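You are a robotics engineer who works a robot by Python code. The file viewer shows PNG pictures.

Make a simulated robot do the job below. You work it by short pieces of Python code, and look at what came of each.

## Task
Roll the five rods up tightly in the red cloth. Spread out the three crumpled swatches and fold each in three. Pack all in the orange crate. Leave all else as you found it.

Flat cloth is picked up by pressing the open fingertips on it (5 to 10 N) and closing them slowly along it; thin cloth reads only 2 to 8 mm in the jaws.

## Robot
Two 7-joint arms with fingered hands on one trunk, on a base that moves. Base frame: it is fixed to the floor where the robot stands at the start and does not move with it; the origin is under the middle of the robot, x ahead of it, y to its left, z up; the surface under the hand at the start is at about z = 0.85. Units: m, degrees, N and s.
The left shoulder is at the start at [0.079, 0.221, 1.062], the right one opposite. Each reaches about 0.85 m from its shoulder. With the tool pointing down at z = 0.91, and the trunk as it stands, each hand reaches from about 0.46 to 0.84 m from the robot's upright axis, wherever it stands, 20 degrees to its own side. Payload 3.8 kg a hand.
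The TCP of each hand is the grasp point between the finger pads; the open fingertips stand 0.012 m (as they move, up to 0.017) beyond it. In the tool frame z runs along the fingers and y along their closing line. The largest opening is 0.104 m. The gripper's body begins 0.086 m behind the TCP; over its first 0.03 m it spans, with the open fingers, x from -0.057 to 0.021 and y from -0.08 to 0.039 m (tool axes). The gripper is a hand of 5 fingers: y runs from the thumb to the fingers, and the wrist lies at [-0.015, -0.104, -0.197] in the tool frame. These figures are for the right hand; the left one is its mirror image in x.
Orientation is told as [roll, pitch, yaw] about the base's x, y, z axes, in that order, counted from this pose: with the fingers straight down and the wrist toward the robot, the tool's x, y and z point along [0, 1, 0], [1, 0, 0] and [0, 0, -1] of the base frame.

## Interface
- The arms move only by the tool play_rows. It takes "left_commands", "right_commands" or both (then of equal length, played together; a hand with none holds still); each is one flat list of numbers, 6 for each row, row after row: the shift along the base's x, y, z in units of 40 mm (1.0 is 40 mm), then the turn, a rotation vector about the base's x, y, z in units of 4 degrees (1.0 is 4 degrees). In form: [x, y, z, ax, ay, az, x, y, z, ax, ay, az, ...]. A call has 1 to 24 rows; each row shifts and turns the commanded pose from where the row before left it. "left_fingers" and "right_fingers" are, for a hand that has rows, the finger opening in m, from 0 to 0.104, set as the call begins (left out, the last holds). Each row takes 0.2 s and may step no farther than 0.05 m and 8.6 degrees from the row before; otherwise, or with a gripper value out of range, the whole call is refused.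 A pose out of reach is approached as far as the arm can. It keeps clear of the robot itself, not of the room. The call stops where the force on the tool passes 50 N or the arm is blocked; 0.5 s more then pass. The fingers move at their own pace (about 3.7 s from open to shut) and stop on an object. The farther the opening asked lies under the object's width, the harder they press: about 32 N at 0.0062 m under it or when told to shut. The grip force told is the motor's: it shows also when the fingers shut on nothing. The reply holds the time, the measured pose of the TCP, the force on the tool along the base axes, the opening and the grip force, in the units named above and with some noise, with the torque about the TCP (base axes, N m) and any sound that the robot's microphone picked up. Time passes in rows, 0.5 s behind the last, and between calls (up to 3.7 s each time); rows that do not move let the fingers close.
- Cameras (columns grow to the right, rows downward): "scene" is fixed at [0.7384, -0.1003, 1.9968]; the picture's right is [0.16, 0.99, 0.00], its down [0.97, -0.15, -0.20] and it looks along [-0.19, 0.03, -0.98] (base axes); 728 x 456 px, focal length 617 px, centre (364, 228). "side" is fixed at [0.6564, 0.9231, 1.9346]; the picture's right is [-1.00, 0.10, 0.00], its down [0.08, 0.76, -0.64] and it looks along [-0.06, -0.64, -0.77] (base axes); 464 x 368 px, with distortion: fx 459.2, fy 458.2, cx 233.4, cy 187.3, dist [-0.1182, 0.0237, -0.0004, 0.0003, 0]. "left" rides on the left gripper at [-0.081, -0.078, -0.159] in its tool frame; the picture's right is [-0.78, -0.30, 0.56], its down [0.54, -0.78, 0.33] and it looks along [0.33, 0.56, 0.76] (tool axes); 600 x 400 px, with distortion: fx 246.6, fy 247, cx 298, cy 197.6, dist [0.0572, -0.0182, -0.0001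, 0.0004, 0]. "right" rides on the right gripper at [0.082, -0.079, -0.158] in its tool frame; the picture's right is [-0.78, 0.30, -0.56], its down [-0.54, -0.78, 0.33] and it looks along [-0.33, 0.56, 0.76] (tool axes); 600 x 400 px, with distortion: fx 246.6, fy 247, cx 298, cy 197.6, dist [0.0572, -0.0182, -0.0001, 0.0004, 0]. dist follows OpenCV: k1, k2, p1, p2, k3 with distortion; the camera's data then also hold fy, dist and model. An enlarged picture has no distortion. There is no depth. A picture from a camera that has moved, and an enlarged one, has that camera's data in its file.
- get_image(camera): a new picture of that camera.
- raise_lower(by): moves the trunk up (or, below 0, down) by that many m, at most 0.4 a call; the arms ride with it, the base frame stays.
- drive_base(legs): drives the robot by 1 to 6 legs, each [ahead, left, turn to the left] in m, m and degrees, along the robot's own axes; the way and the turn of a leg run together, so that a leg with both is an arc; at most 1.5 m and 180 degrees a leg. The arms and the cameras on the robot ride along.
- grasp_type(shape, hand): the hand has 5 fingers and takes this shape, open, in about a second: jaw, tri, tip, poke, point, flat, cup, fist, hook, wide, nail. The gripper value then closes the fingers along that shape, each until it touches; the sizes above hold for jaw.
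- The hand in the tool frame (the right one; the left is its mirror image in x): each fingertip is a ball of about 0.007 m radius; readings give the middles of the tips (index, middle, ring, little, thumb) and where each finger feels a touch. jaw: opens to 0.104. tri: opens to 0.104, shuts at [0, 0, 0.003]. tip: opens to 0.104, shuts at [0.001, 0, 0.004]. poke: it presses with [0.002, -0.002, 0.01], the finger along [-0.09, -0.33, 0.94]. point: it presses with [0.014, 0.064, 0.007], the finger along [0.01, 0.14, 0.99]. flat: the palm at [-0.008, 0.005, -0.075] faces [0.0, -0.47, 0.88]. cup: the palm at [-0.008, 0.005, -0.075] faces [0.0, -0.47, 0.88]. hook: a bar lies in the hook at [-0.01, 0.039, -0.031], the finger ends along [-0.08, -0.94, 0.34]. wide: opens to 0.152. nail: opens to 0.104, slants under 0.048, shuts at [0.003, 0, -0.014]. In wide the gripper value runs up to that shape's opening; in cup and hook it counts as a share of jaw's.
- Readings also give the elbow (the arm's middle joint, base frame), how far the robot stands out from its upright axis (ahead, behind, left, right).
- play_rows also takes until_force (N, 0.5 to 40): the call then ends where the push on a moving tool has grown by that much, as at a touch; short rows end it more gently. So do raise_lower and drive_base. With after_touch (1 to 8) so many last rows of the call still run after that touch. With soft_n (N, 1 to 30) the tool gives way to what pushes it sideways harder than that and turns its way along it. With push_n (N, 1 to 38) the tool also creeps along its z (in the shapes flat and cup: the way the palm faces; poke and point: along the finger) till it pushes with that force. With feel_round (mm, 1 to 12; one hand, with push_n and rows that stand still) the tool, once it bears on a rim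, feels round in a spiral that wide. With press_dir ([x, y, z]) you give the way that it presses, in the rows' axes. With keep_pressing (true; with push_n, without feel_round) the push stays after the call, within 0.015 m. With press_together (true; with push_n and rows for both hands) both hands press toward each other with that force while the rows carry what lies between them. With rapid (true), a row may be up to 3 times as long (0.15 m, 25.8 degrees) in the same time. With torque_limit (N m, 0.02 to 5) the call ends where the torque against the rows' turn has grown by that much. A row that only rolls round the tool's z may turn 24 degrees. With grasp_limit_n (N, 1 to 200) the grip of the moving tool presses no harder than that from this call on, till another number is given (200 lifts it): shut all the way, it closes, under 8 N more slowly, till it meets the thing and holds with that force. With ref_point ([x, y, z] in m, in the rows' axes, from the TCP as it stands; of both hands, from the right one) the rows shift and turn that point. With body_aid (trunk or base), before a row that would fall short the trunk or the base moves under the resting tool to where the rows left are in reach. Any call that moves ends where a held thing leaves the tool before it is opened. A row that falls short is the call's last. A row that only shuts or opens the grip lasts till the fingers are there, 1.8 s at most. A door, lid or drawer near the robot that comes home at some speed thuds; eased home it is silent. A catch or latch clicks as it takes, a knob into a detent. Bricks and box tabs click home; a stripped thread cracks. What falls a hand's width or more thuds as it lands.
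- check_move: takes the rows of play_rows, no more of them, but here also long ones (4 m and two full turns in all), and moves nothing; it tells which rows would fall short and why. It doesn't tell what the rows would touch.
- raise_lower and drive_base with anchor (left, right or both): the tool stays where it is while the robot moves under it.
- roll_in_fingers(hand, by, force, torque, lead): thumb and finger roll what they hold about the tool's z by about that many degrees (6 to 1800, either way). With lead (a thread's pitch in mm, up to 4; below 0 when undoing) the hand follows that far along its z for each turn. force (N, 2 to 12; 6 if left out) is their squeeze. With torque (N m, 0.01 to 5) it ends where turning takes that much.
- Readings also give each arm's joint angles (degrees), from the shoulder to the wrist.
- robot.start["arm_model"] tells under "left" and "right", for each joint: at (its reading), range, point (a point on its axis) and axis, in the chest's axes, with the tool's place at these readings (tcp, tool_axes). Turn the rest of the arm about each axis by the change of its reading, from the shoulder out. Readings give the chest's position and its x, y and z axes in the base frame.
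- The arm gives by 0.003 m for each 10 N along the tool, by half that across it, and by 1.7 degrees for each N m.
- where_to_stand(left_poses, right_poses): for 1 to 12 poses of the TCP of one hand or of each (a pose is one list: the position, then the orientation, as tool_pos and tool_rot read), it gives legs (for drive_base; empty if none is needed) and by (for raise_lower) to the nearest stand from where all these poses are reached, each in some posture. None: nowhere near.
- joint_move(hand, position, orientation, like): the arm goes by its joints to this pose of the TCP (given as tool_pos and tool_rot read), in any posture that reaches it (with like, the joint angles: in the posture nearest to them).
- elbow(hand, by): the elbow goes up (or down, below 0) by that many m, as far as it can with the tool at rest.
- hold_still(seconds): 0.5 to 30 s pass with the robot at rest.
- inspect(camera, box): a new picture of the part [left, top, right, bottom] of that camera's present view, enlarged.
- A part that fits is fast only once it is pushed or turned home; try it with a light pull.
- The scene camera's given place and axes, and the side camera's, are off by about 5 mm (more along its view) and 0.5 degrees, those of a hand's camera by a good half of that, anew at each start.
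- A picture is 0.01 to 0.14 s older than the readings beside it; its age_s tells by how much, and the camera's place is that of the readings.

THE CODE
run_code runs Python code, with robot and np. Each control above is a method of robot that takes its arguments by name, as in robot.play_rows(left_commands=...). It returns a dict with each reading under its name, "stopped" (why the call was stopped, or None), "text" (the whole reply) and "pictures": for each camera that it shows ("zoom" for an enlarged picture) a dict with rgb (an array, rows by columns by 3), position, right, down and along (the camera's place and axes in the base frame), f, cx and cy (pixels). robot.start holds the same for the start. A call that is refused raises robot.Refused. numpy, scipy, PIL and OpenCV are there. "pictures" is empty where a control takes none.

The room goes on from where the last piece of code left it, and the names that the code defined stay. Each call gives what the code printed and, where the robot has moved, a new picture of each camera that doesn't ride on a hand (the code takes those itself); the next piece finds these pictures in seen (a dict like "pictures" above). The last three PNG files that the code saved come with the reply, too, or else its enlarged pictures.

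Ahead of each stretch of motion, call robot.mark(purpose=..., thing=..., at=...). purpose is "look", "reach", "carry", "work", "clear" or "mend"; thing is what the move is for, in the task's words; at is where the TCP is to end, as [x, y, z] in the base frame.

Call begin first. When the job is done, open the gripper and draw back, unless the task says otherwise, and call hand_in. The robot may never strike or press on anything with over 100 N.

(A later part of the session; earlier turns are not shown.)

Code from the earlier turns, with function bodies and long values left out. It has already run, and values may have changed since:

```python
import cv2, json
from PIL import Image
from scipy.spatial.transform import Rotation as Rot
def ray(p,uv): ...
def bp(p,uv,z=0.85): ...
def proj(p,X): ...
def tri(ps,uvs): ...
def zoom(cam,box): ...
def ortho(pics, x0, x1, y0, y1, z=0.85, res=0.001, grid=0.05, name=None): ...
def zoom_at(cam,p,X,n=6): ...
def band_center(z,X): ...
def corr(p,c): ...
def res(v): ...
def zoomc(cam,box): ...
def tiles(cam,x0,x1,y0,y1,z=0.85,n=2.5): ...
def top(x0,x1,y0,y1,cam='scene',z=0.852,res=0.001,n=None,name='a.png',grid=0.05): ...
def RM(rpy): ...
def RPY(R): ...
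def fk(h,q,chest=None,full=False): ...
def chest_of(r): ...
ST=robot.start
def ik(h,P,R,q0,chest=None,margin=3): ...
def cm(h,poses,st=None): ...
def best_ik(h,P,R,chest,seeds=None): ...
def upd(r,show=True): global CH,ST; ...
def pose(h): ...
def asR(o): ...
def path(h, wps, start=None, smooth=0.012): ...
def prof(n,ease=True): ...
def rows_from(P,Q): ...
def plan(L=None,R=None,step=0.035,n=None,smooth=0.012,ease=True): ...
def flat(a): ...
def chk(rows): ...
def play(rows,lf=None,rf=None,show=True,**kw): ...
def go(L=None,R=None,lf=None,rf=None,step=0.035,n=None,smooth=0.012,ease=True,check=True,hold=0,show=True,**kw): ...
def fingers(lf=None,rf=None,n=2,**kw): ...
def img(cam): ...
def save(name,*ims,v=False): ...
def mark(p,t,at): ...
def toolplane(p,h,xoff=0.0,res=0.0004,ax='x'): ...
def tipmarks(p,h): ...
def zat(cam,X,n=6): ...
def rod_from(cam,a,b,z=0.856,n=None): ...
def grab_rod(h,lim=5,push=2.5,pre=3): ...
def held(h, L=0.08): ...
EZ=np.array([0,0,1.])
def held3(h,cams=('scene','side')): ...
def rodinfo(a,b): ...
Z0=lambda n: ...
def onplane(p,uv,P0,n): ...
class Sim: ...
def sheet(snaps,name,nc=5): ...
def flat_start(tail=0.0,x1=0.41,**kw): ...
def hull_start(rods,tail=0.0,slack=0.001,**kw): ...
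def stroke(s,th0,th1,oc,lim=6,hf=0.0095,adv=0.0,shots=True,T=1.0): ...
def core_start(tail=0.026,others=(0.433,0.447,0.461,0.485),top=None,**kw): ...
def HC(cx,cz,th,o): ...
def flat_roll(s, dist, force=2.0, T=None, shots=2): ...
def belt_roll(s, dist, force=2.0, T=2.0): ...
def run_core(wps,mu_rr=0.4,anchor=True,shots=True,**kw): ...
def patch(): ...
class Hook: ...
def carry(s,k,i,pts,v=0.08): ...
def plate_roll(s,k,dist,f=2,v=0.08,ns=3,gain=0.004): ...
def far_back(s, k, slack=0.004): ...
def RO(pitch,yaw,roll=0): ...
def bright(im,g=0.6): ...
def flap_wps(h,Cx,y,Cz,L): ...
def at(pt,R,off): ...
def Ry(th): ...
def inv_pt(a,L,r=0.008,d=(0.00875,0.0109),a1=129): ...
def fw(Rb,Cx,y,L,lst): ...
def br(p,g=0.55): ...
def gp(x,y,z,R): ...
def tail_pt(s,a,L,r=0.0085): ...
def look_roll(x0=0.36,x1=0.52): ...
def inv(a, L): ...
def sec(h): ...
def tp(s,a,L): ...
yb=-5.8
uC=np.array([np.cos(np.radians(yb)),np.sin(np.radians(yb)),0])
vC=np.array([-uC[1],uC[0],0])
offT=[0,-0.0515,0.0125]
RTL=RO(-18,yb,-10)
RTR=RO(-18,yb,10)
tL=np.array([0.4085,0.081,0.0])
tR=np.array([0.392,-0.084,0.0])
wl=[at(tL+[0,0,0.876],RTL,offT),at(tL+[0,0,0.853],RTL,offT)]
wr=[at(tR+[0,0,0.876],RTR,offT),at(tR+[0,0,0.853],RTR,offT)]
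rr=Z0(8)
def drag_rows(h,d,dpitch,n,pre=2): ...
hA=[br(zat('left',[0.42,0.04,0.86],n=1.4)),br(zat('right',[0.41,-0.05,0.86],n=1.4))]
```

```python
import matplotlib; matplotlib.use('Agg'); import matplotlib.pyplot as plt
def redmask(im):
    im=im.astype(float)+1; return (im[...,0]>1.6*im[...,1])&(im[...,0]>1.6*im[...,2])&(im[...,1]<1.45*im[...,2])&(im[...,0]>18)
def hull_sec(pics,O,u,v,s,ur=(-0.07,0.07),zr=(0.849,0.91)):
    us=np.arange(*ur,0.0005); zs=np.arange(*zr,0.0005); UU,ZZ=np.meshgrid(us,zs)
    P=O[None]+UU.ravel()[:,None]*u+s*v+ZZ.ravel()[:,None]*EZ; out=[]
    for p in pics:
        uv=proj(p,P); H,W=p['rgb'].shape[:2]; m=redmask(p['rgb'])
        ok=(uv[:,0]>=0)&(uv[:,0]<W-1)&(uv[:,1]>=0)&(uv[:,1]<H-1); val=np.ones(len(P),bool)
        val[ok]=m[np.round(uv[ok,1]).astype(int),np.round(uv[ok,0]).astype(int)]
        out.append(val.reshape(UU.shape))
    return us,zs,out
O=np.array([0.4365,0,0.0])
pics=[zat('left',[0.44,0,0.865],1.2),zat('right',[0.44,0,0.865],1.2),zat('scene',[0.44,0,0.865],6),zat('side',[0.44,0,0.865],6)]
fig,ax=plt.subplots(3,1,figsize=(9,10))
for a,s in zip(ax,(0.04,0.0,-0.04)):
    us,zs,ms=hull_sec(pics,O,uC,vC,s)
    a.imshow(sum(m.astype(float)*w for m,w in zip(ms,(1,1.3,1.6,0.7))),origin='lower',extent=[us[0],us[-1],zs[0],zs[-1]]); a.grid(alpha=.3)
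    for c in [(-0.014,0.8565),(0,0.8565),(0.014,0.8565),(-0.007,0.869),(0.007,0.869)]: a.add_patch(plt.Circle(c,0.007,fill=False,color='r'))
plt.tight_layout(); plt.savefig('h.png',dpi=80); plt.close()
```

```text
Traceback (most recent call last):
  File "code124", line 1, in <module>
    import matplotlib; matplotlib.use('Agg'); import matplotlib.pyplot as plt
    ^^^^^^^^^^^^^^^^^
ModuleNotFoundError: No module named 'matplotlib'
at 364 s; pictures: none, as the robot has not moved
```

```python
def redmask(im):
    im=im.astype(float)+1; return (im[...,0]>1.6*im[...,1])&(im[...,0]>1.6*im[...,2])&(im[...,1]<1.45*im[...,2])&(im[...,0]>18)
def hull_sec(pics,O,u,v,s,ur=(-0.07,0.07),zr=(0.849,0.905),res=0.0002):
    us=np.arange(*ur,res); zs=np.arange(zr[1],zr[0],-res); UU,ZZ=np.meshgrid(us,zs)
    P=O[None]+UU.ravel()[:,None]*u+s*v+ZZ.ravel()[:,None]*EZ; out=[]
    for p in pics:
        uv=proj(p,P); H,W=p['rgb'].shape[:2]; m=redmask(p['rgb'])
        ok=(uv[:,0]>=0)&(uv[:,0]<W-1)&(uv[:,1]>=0)&(uv[:,1]<H-1); val=np.ones(len(P),bool)
        val[ok]=m[np.round(uv[ok,1]).astype(int),np.round(uv[ok,0]).astype(int)]
        out.append(val.reshape(UU.shape))
    im=np.zeros(UU.shape+(3,),np.uint8)
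    cols=[(90,0,0),(0,90,0),(0,0,120),(60,60,60)]
    im=np.clip(sum(m[...,None]*np.array(c) for m,c in zip(out,cols)),0,255).astype(np.uint8); im=np.ascontiguousarray(im)
    f=lambda a,z:(int((a-ur[0])/res),int((zr[1]-z)/res))
    for c in [(-0.014,0.8565),(0,0.8565),(0.014,0.8565),(-0.007,0.869),(0.007,0.869)]: cv2.circle(im,f(*c),int(0.007/res),(255,255,0),1)
    for a in np.arange(-0.06,0.07,0.01):
        for z in np.arange(0.85,0.905,0.01): cv2.drawMarker(im,f(a,z),(255,255,255),cv2.MARKER_CROSS,5,1)
    return im
O=np.array([0.4365,0,0.0])
pics=[zat('left',[0.44,0,0.865],1.2),zat('right',[0.44,0,0.865],1.2),zat('scene',[0.44,0,0.865],6),zat('side',[0.44,0,0.865],6)]
Image.fromarray(np.vstack([hull_sec(pics,O,uC,vC,s) for s in (0.03,0.0,-0.035)])).save('h.png')
```

```text
at 364 s; pictures: h.png
```

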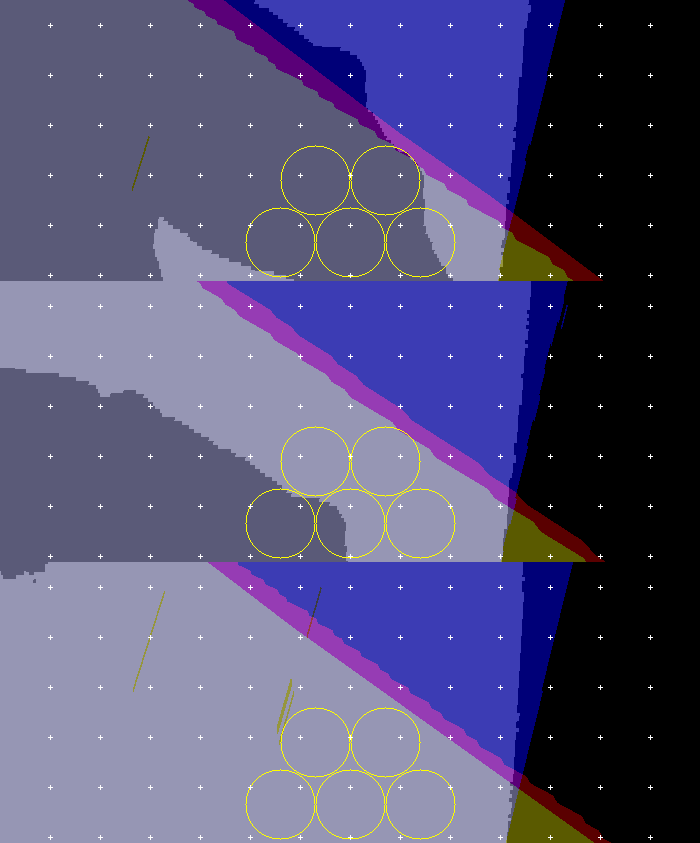

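```python
mark('mend','red cloth',pose('right')[0]-uC*0.012)
rl=drag_rows('left',0.011,0,4,pre=0); rr=drag_rows('right',0.013,0,4,pre=0)
r=play({'left':rl,'right':rr},push_n=4)
hA=[br(zat('left',[0.42,0.04,0.86],n=1.4)),br(zat('right',[0.41,-0.05,0.86],n=1.4))]
look_roll(0.32,0.50)
pics=[zat('left',[0.44,0,0.865],1.2),zat('right',[0.44,0,0.865],1.2),zat('scene',[0.44,0,0.865],6)]
Image.fromarray(np.vstack([hull_sec(pics,O,uC,vC,s) for s in (0.0,-0.035)])).save('h.png')
```

```text
t=365.4 stopped=None base [-0.0377, -0.0007, 0.0]
  l [0.4031, 0.0824, 0.8788] [-10.0, -21.5, -5.9] F [1.0, 0.6, 6.8] open 0.0793 grip 0.0 elb [0.06 0.42 1.03]
  r [0.3804, -0.0835, 0.8787] [10.4, -21.8, -5.6] F [0.4, -0.7, 6.8] open 0.0785 grip 0.0 elb [ 0.06 -0.41  1.03]
  > left joints allow a turn about the tool's z of: [60.0, -110.0]
  > right joints allow a turn about the tool's z of: [100.0, -80.0]
at 365 s; pictures: scene, side, t0.png, t1.png, h.png
```

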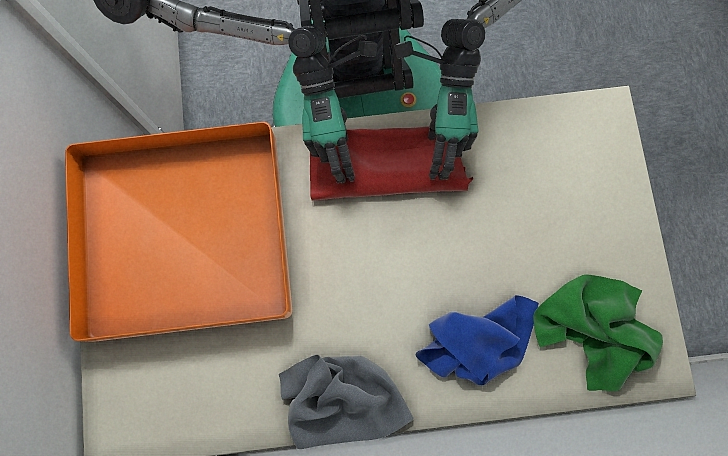

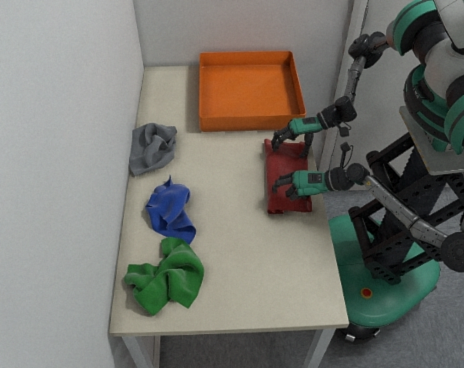

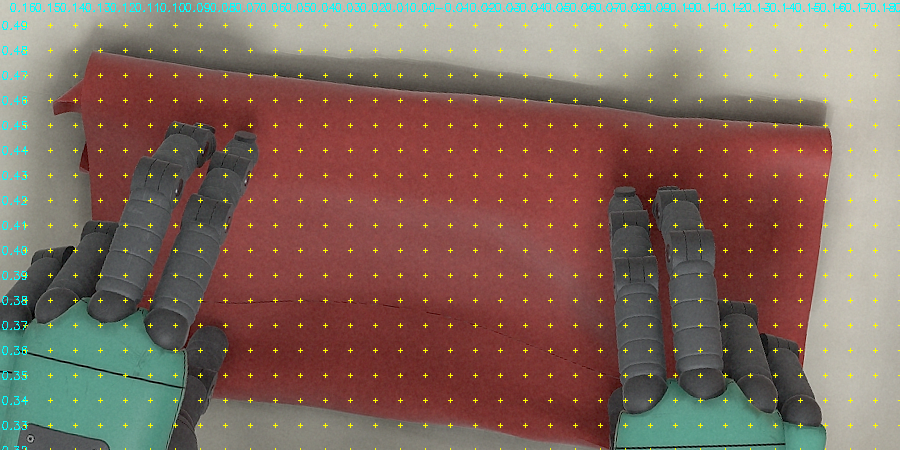

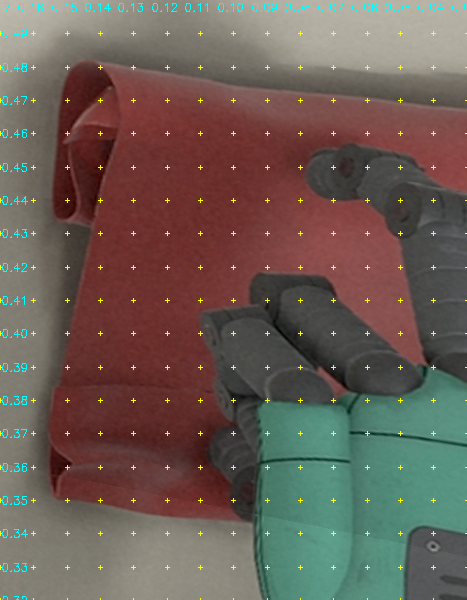

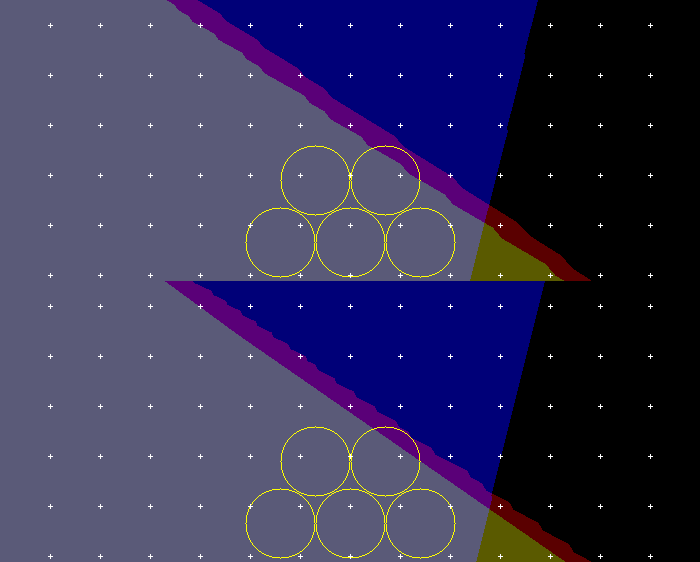

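```python
PL,RL=pose('left'); PR,RR=pose('right')
EL=np.array([0.4545,0.126,0.0]); ER=np.array([0.4255,-0.136,0.0]); REL=RO(1.2,yb); RER=RO(0.8,yb)
mark('reach','ends of the roll',ER+[0,0,0.861])
wl=[(PL+[0,0,0.025],None),(EL+[-0.004,0,0.905],REL),(EL+[0,0,0.885],REL),(EL+[0,0,0.8635],REL)]
wr=[(PR+[0,0,0.025],None),(ER+[-0.004,0,0.905],RER),(ER+[0,0,0.885],RER),(ER+[0,0,0.8635],RER)]
r=go(L=wl,R=wr,lf=0.064,rf=0.066,step=0.018,smooth=0.007)
hA=[br(zat('left',[0.44,0.11,0.86],n=1.8)),br(zat('right',[0.42,-0.12,0.86],n=1.8))]
save('h.png',*hA); look_roll(0.32,0.51)
```

```text
t=368.4 stopped=None base [-0.0377, -0.0008, 0.0]
  l [0.4542, 0.126, 0.8611] [0.2, 0.6, -6.0] F [0.0, -0.1, 0.4] open 0.0628 grip 0.0 elb [0.13 0.4  1.05]
  r [0.4253, -0.1365, 0.8612] [-0.4, 0.6, -5.7] F [0.1, -0.9, 1.6] open 0.0661 grip 0.2 elb [ 0.12 -0.4   1.04]
  > right_touch: [-, [-0.0108, 0.0404, 0.0124], -, -, -]
  > left joints allow a turn about the tool's z of: [200.0, -70.0]
  > right joints allow a turn about the tool's z of: [50.0, -220.0]
at 368 s; pictures: scene, side, h.png, t0.png, t1.png
```

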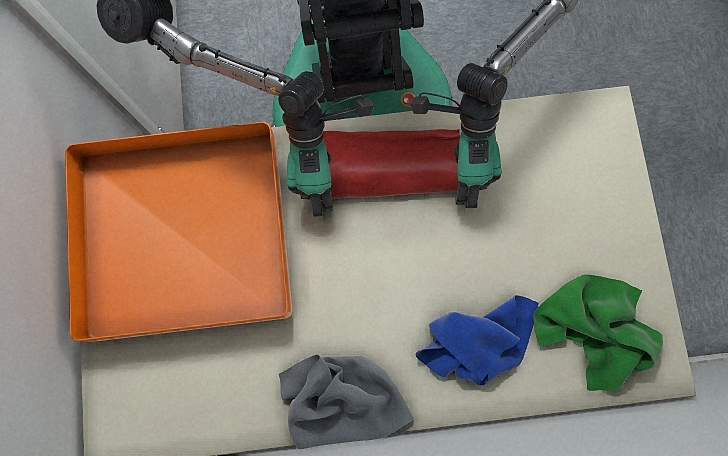

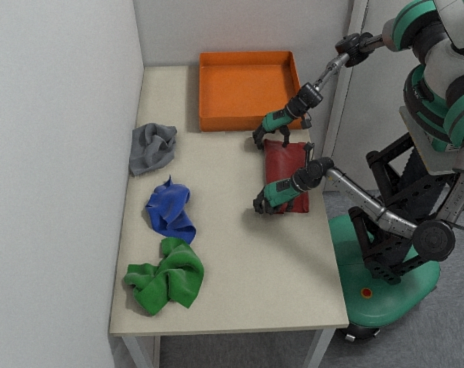

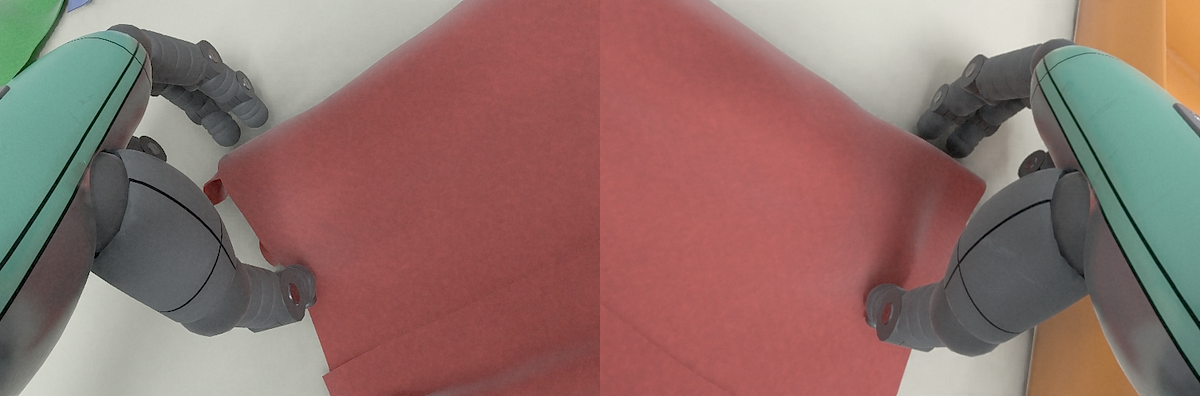

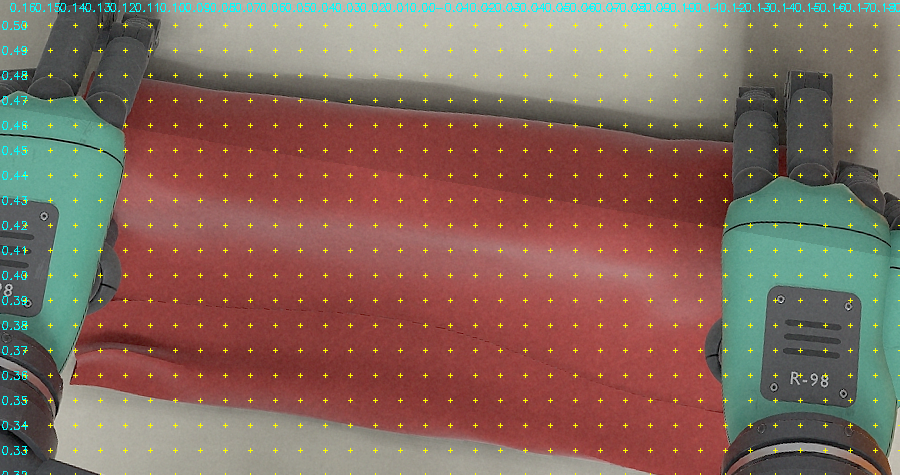

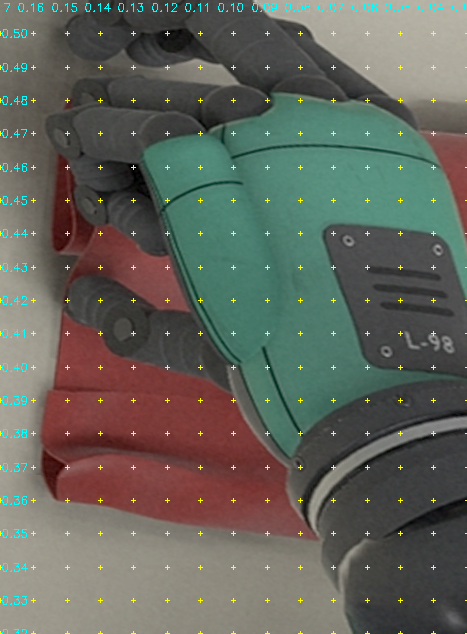

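```python
rl=Z0(13); rr=Z0(13)
rl[:2,:3]=-vC*0.002/0.04; rl[5:11,:3]=-vC*0.0011/0.04; rr[5:11,:3]=vC*0.0012/0.04
rl[:2,:3]+=-uC*0.0015/0.04
r=play({'left':rl,'right':rr},lf=0.0,rf=0.0,push_n=2.0,grasp_limit_n=25)
print(ST['left_fingertips'],ST['right_fingertips'])
hA=[br(zat('left',[0.44,0.10,0.86],n=1.8)),br(zat('right',[0.42,-0.11,0.86],n=1.8))]
save('h.png',*hA); look_roll(0.32,0.51)
```

```text
t=371.5 stopped=None base [-0.0377, -0.0007, 0.0]
  l [0.4504, 0.1165, 0.8607] [0.2, 0.6, -5.9] F [-0.2, -0.3, 1.2] open 0.0 grip 25.0 elb [0.13 0.39 1.05]
  r [0.4258, -0.129, 0.862] [-0.3, 0.7, -5.7] F [0.1, 0.3, 1.6] open 0.0 grip 25.1 elb [ 0.12 -0.39  1.04]
  > left_mean force: [0.05, -0.06, 1.91]
  > right_mean force: [-0.11, -0.05, 2.29]
  > left joints allow a turn about the tool's z of: [200.0, -70.0]
  > right joints allow a turn about the tool's z of: [50.0, -220.0]
[[-0.0108, 0.004, 0.0048], [0.0098, -0.0058, -0.0001], [0.0247, -0.0071, -0.0587], [0.0367, -0.0079, -0.0651], [-0.0009, -0.0063, 0.0023]] [[0.0087, 0.0025, 0.0033], [-0.0115, 0.0015, 0.0043], [-0.0251, -0.0064, -0.0575], [-0.0358, -0.0078, -0.0635], [-0.0013, -0.0125, 0.0035]]
at 372 s; pictures: scene, side, h.png, t0.png, t1.png
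```

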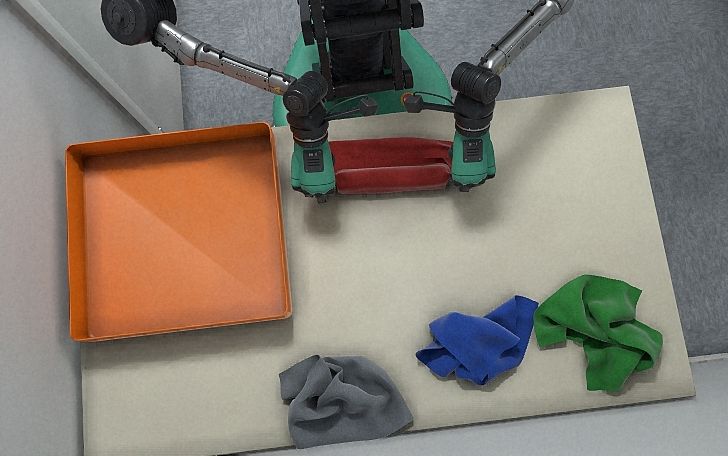

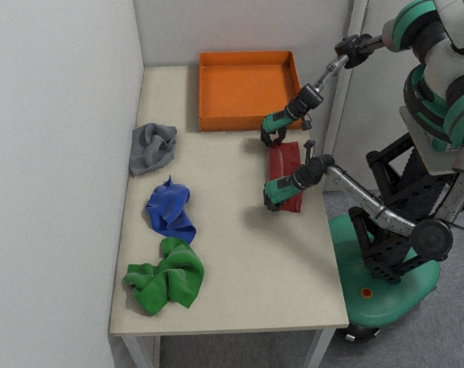

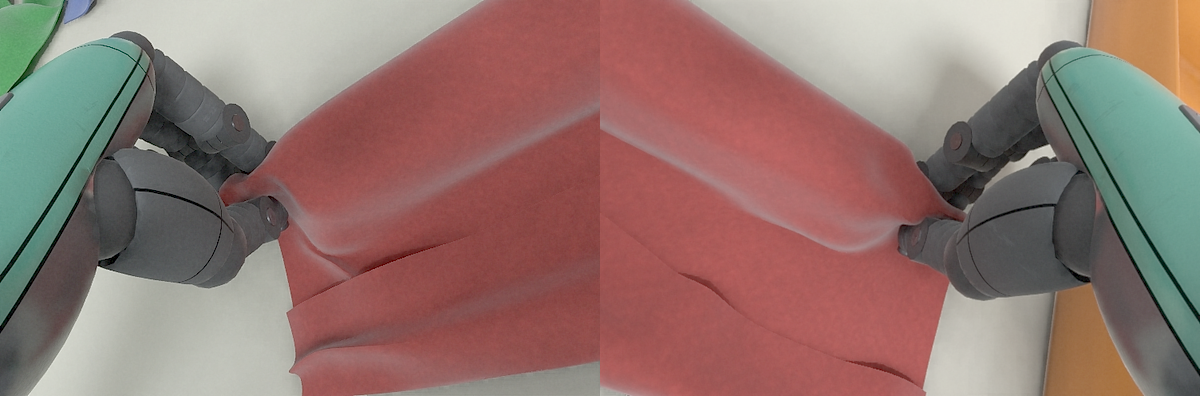

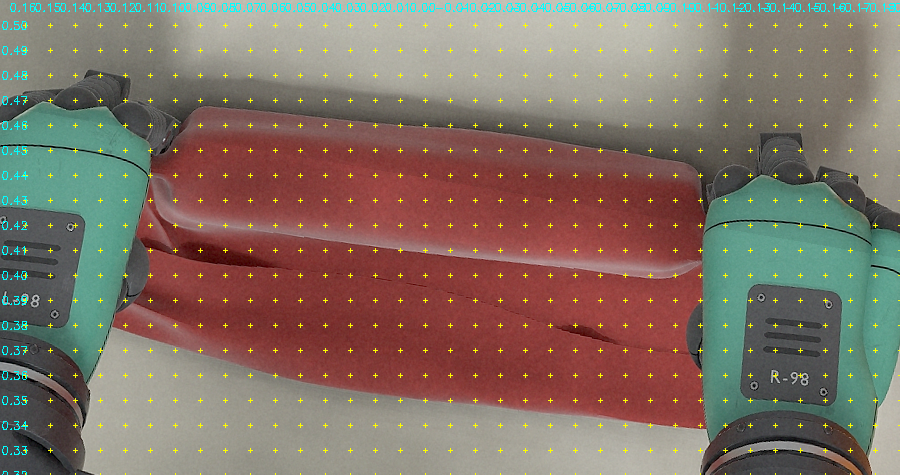

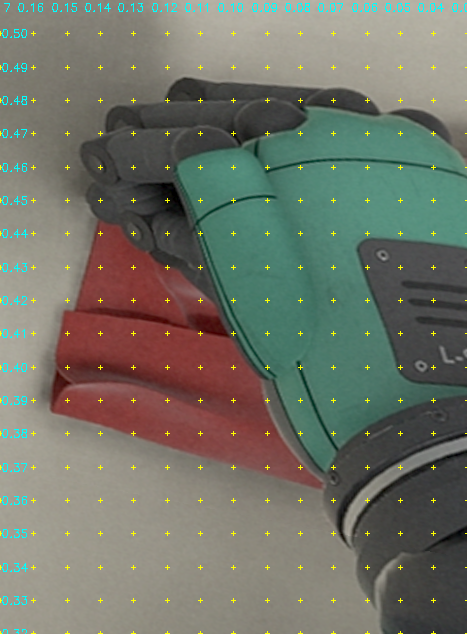

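```python
PL,PR=pose('left')[0],pose('right')[0]
mark('work','roll of red cloth',PR+[0.10,0,0.11])
r=go(L=[(PL+[0.003,0,0.030],None)],R=[(PR+[0.003,0,0.029],None)],n=6,check=False,hold=2)
hA=[br(zat('left',[0.44,0.08,0.875],n=1.5)),br(zat('right',[0.42,-0.09,0.875],n=1.5))]
save('h.png',*hA); save('h2.png',br(zat('side',[0.44,0.05,0.88],n=6),0.7),br(zat('scene',[0.44,0.0,0.88],n=4),0.7))
```

```text
t=373.5 stopped=None base [-0.0377, -0.0007, 0.0]
  l [0.4542, 0.1164, 0.8894] [0.3, 0.6, -5.9] F [0.0, -0.2, -1.2] open 0.0 grip 25.1 elb [0.14 0.39 1.06]
  r [0.4295, -0.1296, 0.8899] [-0.4, 0.6, -5.8] F [0.0, -0.2, -1.6] open 0.0 grip 25.0 elb [ 0.13 -0.39  1.05]
  > left_mean force: [0.0, -0.31, -1.2]
  > right_mean force: [0.13, -0.35, -1.45]
  > left joints allow a turn about the tool's z of: [200.0, -60.0]
  > right joints allow a turn about the tool's z of: [50.0, -220.0]
at 374 s; pictures: scene, side, h.png, h2.png
```

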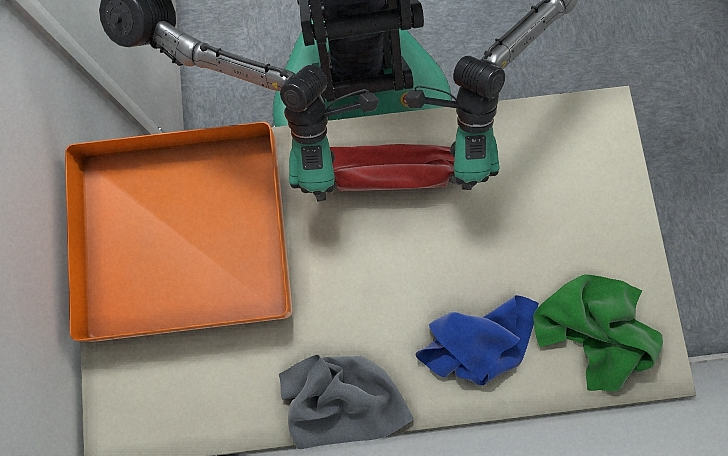

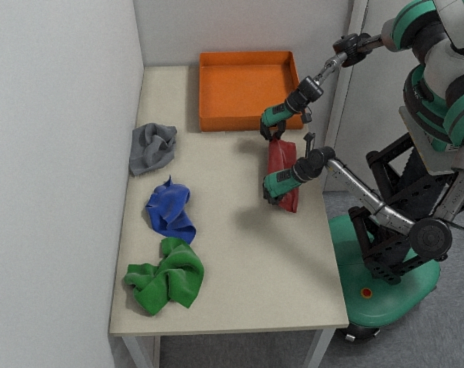

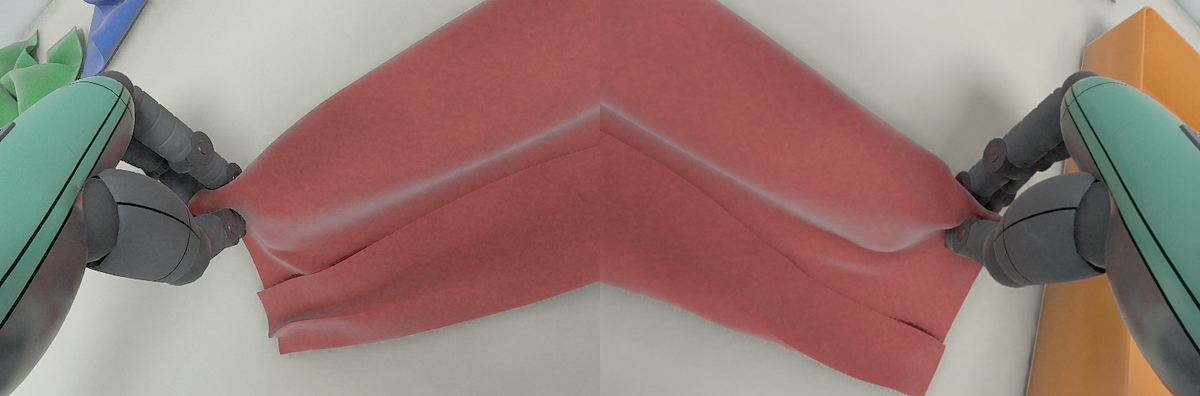

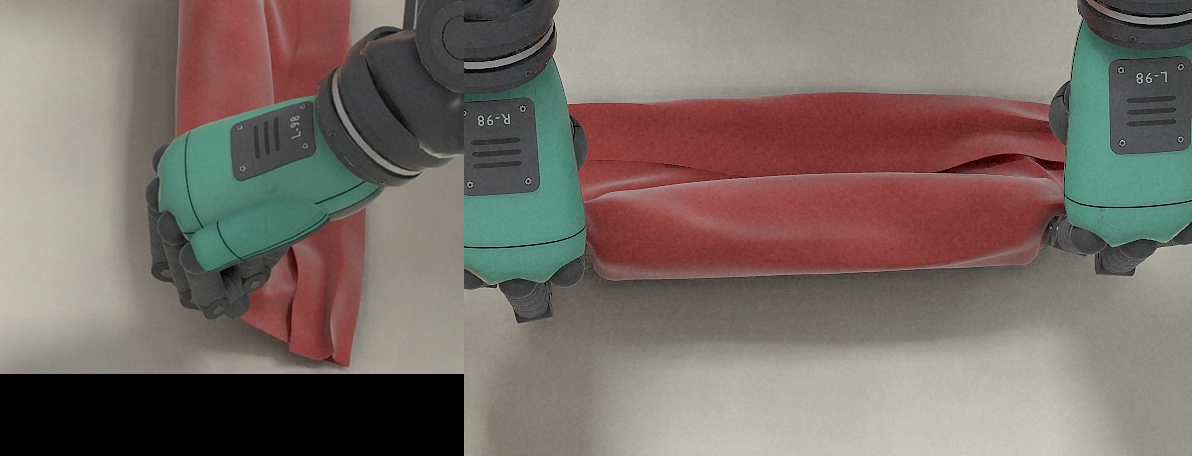

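```python
PL,PR=pose('left')[0],pose('right')[0]
d=uC*0.10
mark('work','roll of red cloth',np.r_[(PR+d)[:2],0.985])
r=go(L=[(np.r_[(PL+0.35*d)[:2],0.96],None),(np.r_[(PL+d)[:2],0.985],None)],R=[(np.r_[(PR+0.35*d)[:2],0.96],None),(np.r_[(PR+d)[:2],0.985],None)],step=0.02,smooth=0.015)
hA=[br(zat('left',[0.53,0.03,0.93],n=1.3)),br(zat('right',[0.52,-0.06,0.93],n=1.3))]
save('h.png',*hA); save('h2.png',br(zat('side',[0.53,0.02,0.93],n=4),0.7),br(zat('scene',[0.52,0.0,0.93],n=3.5),0.7))
```

```text
t=375.9 stopped=None base [-0.0377, -0.0008, 0.0]
  l [0.5533, 0.1059, 0.9858] [0.3, 0.6, -6.0] F [-0.4, -0.5, -1.0] open 0.0 grip 25.5 elb [0.21 0.34 1.1 ]
  r [0.5289, -0.1393, 0.9845] [-0.4, 0.7, -5.9] F [-0.2, -0.2, -1.3] open 0.0 grip 25.2 elb [ 0.2  -0.36  1.08]
  > left joints allow a turn about the tool's z of: [100.0, -100.0]
  > right joints allow a turn about the tool's z of: [50.0, -130.0]
at 376 s; pictures: scene, side, h.png, h2.png
```

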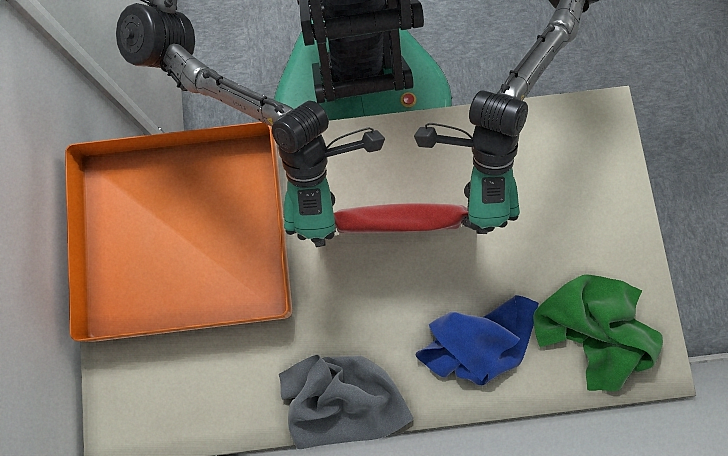

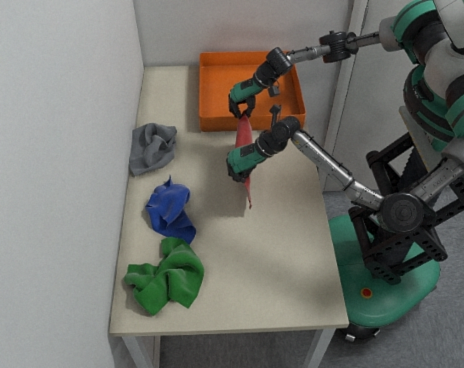

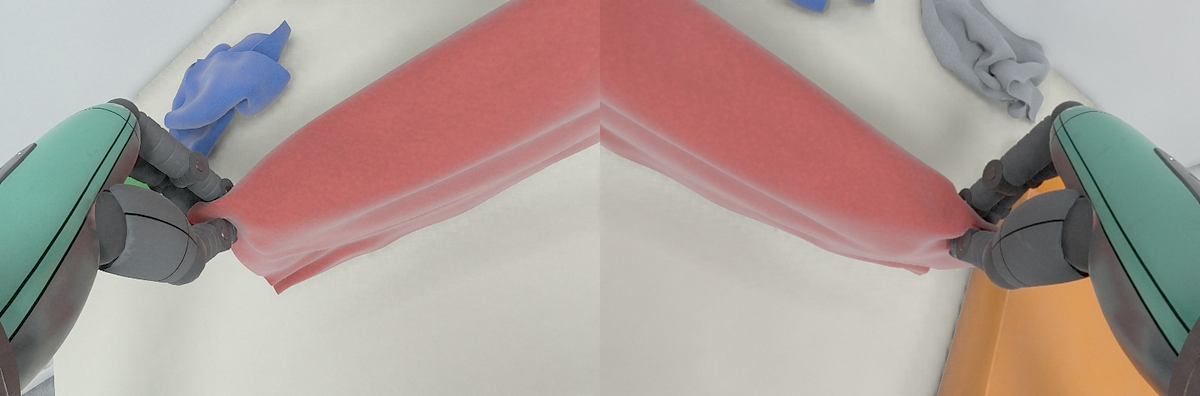

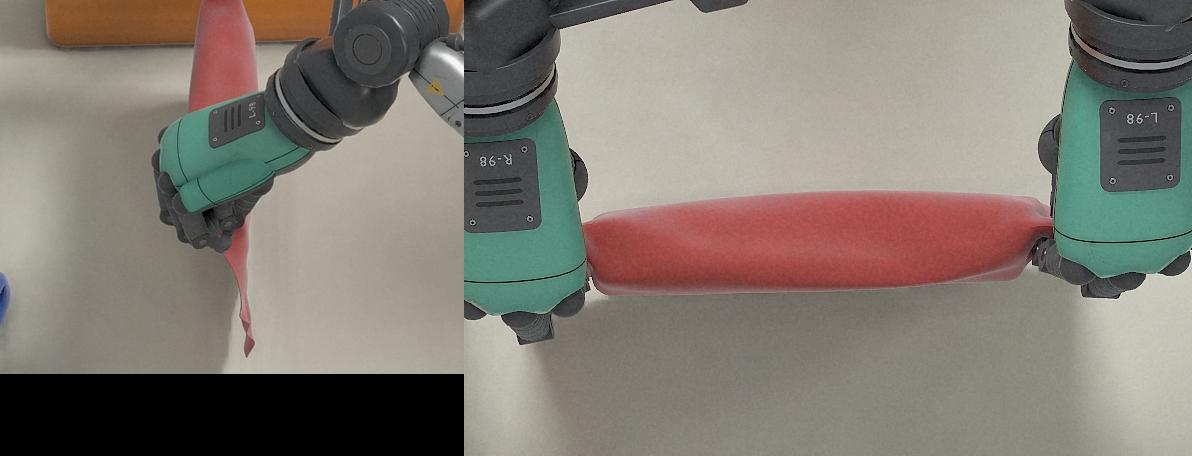

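```python
zl=zat('left',[0.53,0.03,0.93],n=1.3); zs=zat('side',[0.53,0.02,0.93],n=4)
print(tri([zl,zs],[(279,293),(247,356)]))
print(bp(zs,(247,356),0.86),bp(zl,(279,293),0.86))
```

```text
(array([0.5283, 0.134 , 0.8737]), [np.float64(0.0021620177626653324), np.float64(0.002162017762665435)])
[0.5287 0.1229 0.86  ] [0.529  0.1396 0.86  ]
at 376 s; pictures: 1173_zoom.png, 1174_zoom.png
```

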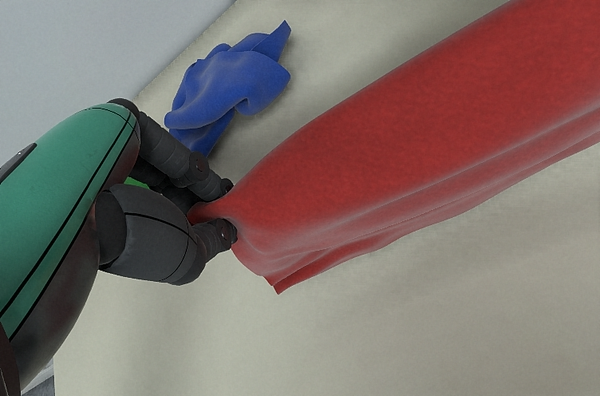

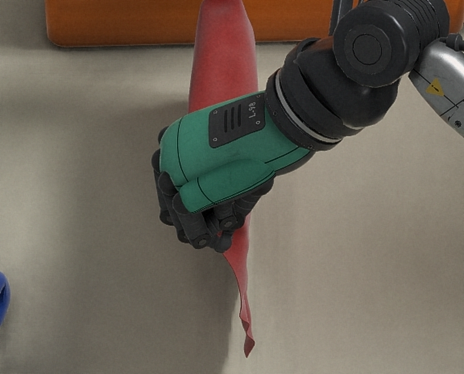

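```python
PL,PR=pose('left')[0],pose('right')[0]
def sw(P): return [(np.r_[(P-uC*0.010)[:2],0.968],None),(np.r_[(P-uC*0.070)[:2],0.925],None),(np.r_[(P-uC*0.125)[:2],0.882],None),(np.r_[(P-uC*0.148)[:2],0.8655],None)]
mark('work','roll of red cloth',sw(PR)[-1][0])
r=go(L=sw(PL),R=sw(PR),step=0.016,smooth=0.006,hold=2)
hA=[br(zat('left',[0.43,0.05,0.86],n=1.3)),br(zat('right',[0.41,-0.06,0.86],n=1.3))]
save('h.png',*hA); look_roll(0.33,0.53)
```

```text
t=379.5 stopped=None base [-0.0377, -0.0008, 0.0]
  l [0.4055, 0.1214, 0.866] [0.3, 0.9, -5.8] F [0.5, -0.6, 0.5] open 0.0 grip 24.4 elb [0.11 0.41 1.05]
  r [0.3814, -0.1245, 0.8658] [-0.3, 0.7, -5.8] F [0.2, 0.0, 0.3] open 0.0 grip 25.2 elb [ 0.1  -0.4   1.04]
  > left_mean force: [0.28, -0.8, 0.72]
  > right_mean force: [0.31, -0.05, 0.48]
  > left joints allow a turn about the tool's z of: [220.0, -60.0]
  > right joints allow a turn about the tool's z of: [70.0, -240.0]
at 380 s; pictures: scene, side, h.png, t0.png, t1.png
```

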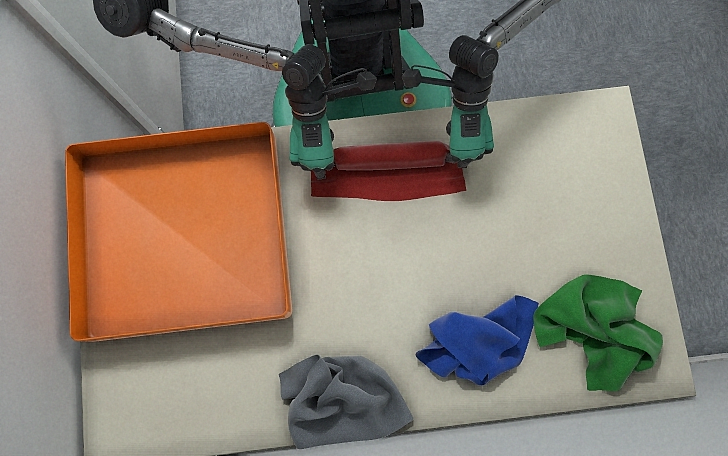

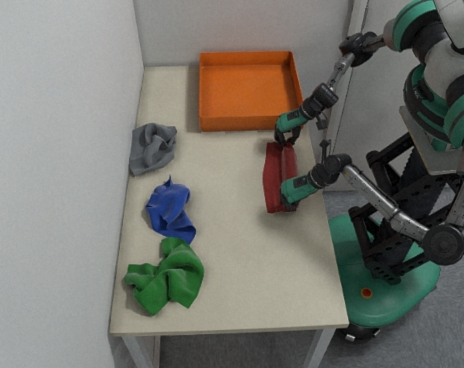

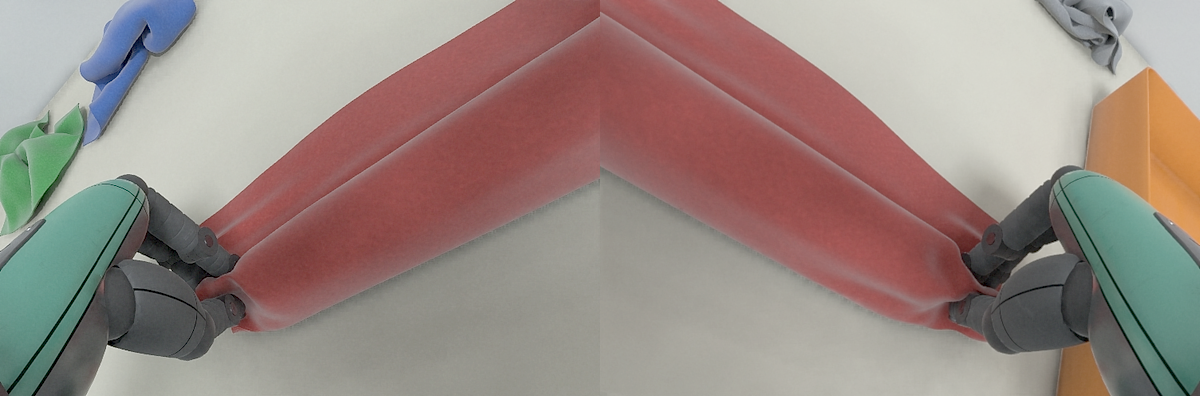

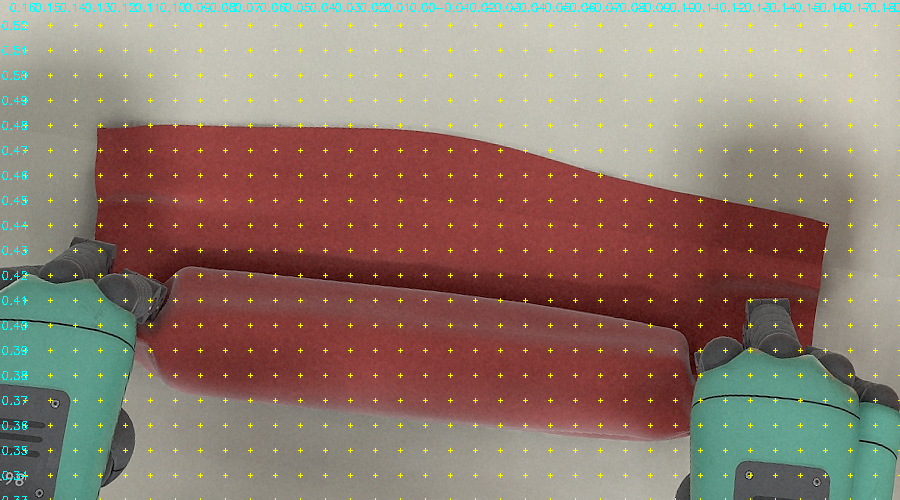

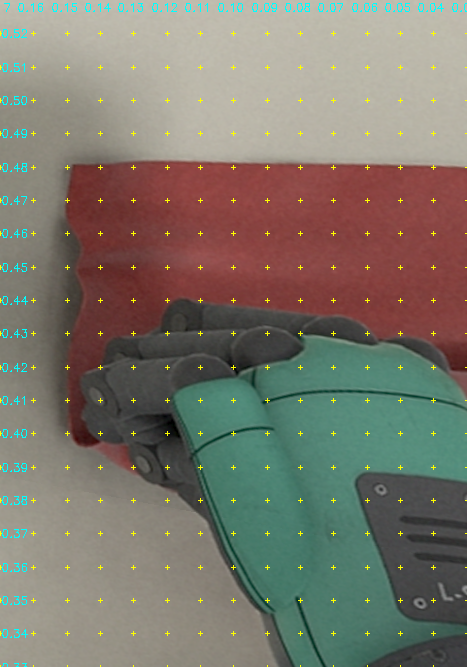

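```python
mark('clear','ends of the roll',[0.42,-0.10,0.95])
rr=Z0(4); rr[2:,2]=0.002/0.04
play({'left':rr,'right':rr},lf=0.03,rf=0.03,show=False)
PL,PR=pose('left')[0],pose('right')[0]
r=go(L=[(PL+[0,0.004,0.04],None),([0.45,0.235,0.95],RO(0,yb))],R=[(PR+[0,-0.004,0.04],None),([0.41,-0.06,0.955],RO(-12,yb))],step=0.028,smooth=0.012,show=False)
upd(robot.grasp_type(shape='flat',hand='right'))
print(ST['right_fingertips'])
look_roll(0.33,0.53)
save('h.png',br(zat('left',[0.40,0.05,0.87],n=1.3)),br(zat('side',[0.42,-0.02,0.92],n=3),0.7))
```

```text
t=384.7 stopped=None base [-0.0377, -0.0007, 0.0]
  l [0.4497, 0.2351, 0.9494] [0.2, 0.0, -5.9] F [0.3, 0.1, 0.2] open 0.0309 grip 0.1 elb [0.09 0.47 1.12]
  r [0.4094, -0.06, 0.955] [0.1, -12.2, -5.8] F [-0.6, -1.0, -0.2] open 0.096 grip 0.1 elb [ 0.15 -0.36  1.03]
[[0.0113, 0.0941, -0.0234], [-0.0111, 0.099, -0.0123], [-0.033, 0.0924, -0.0192], [-0.0556, 0.0677, -0.028], [0.0472, 0.0544, -0.0476]]
at 385 s; pictures: scene, side, t0.png, t1.png, h.png
```

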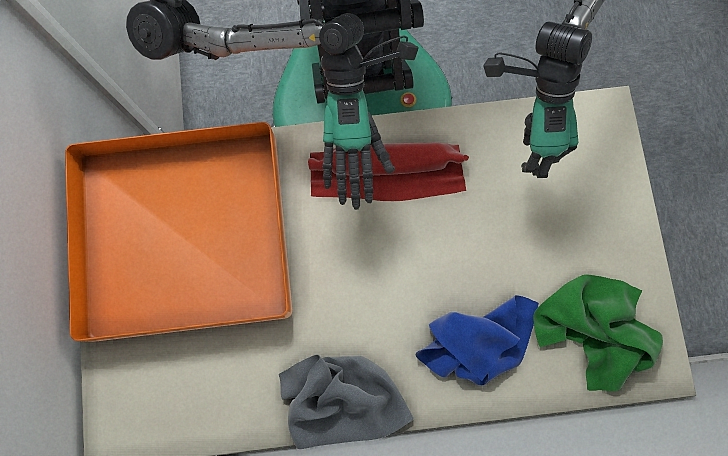

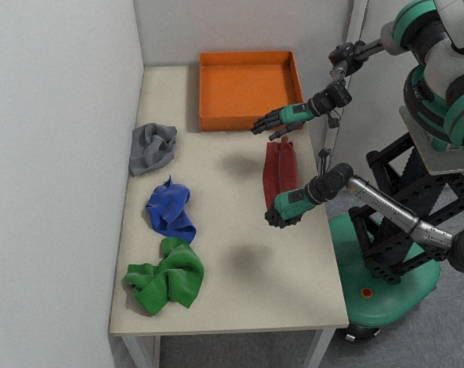

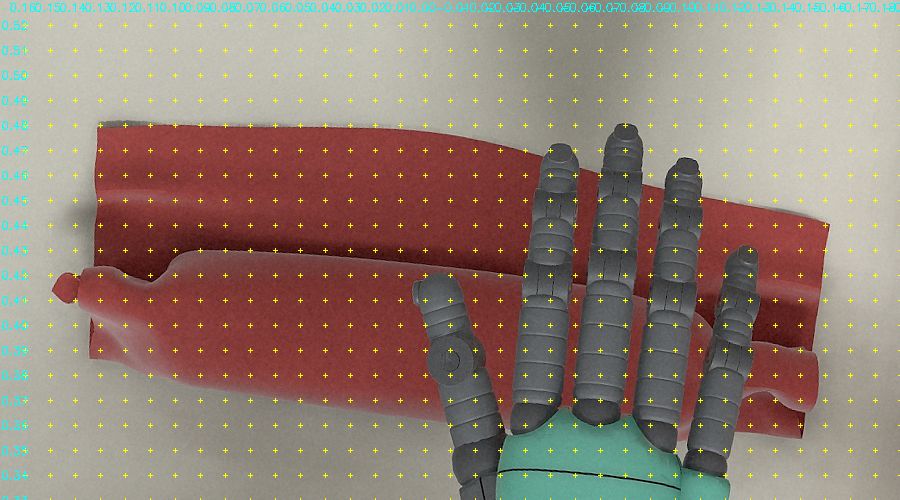

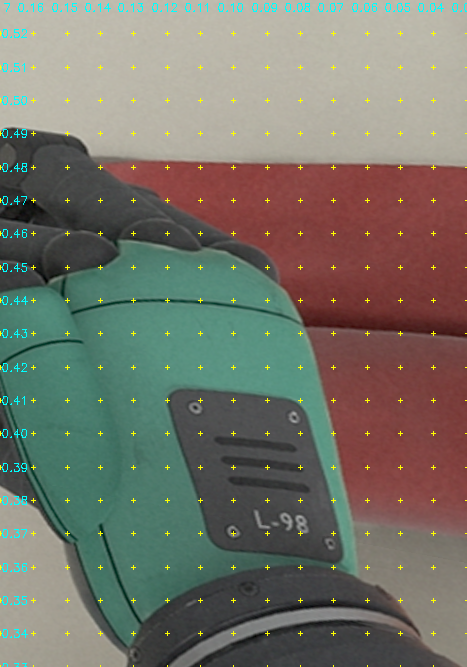

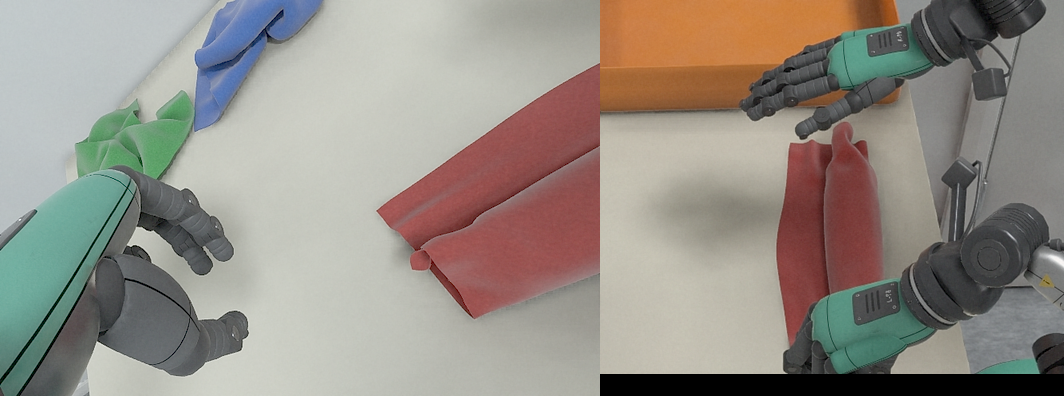

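```python
O=np.array([0.394,0,0.0])
pics=[zat('left',[0.40,0.02,0.865],1.3),zat('right',[0.40,0,0.865],1.2),zat('scene',[0.40,0.03,0.865],6)]
save('h2.png',br(pics[0]),br(pics[1]))
z1=zat('side',[0.40,-0.08,0.865],8); z2=zat('left',[0.41,0.12,0.86],4)
save('h.png',br(z1,0.7),br(z2))
```

```text
at 385 s; pictures: h2.png, h.png
```

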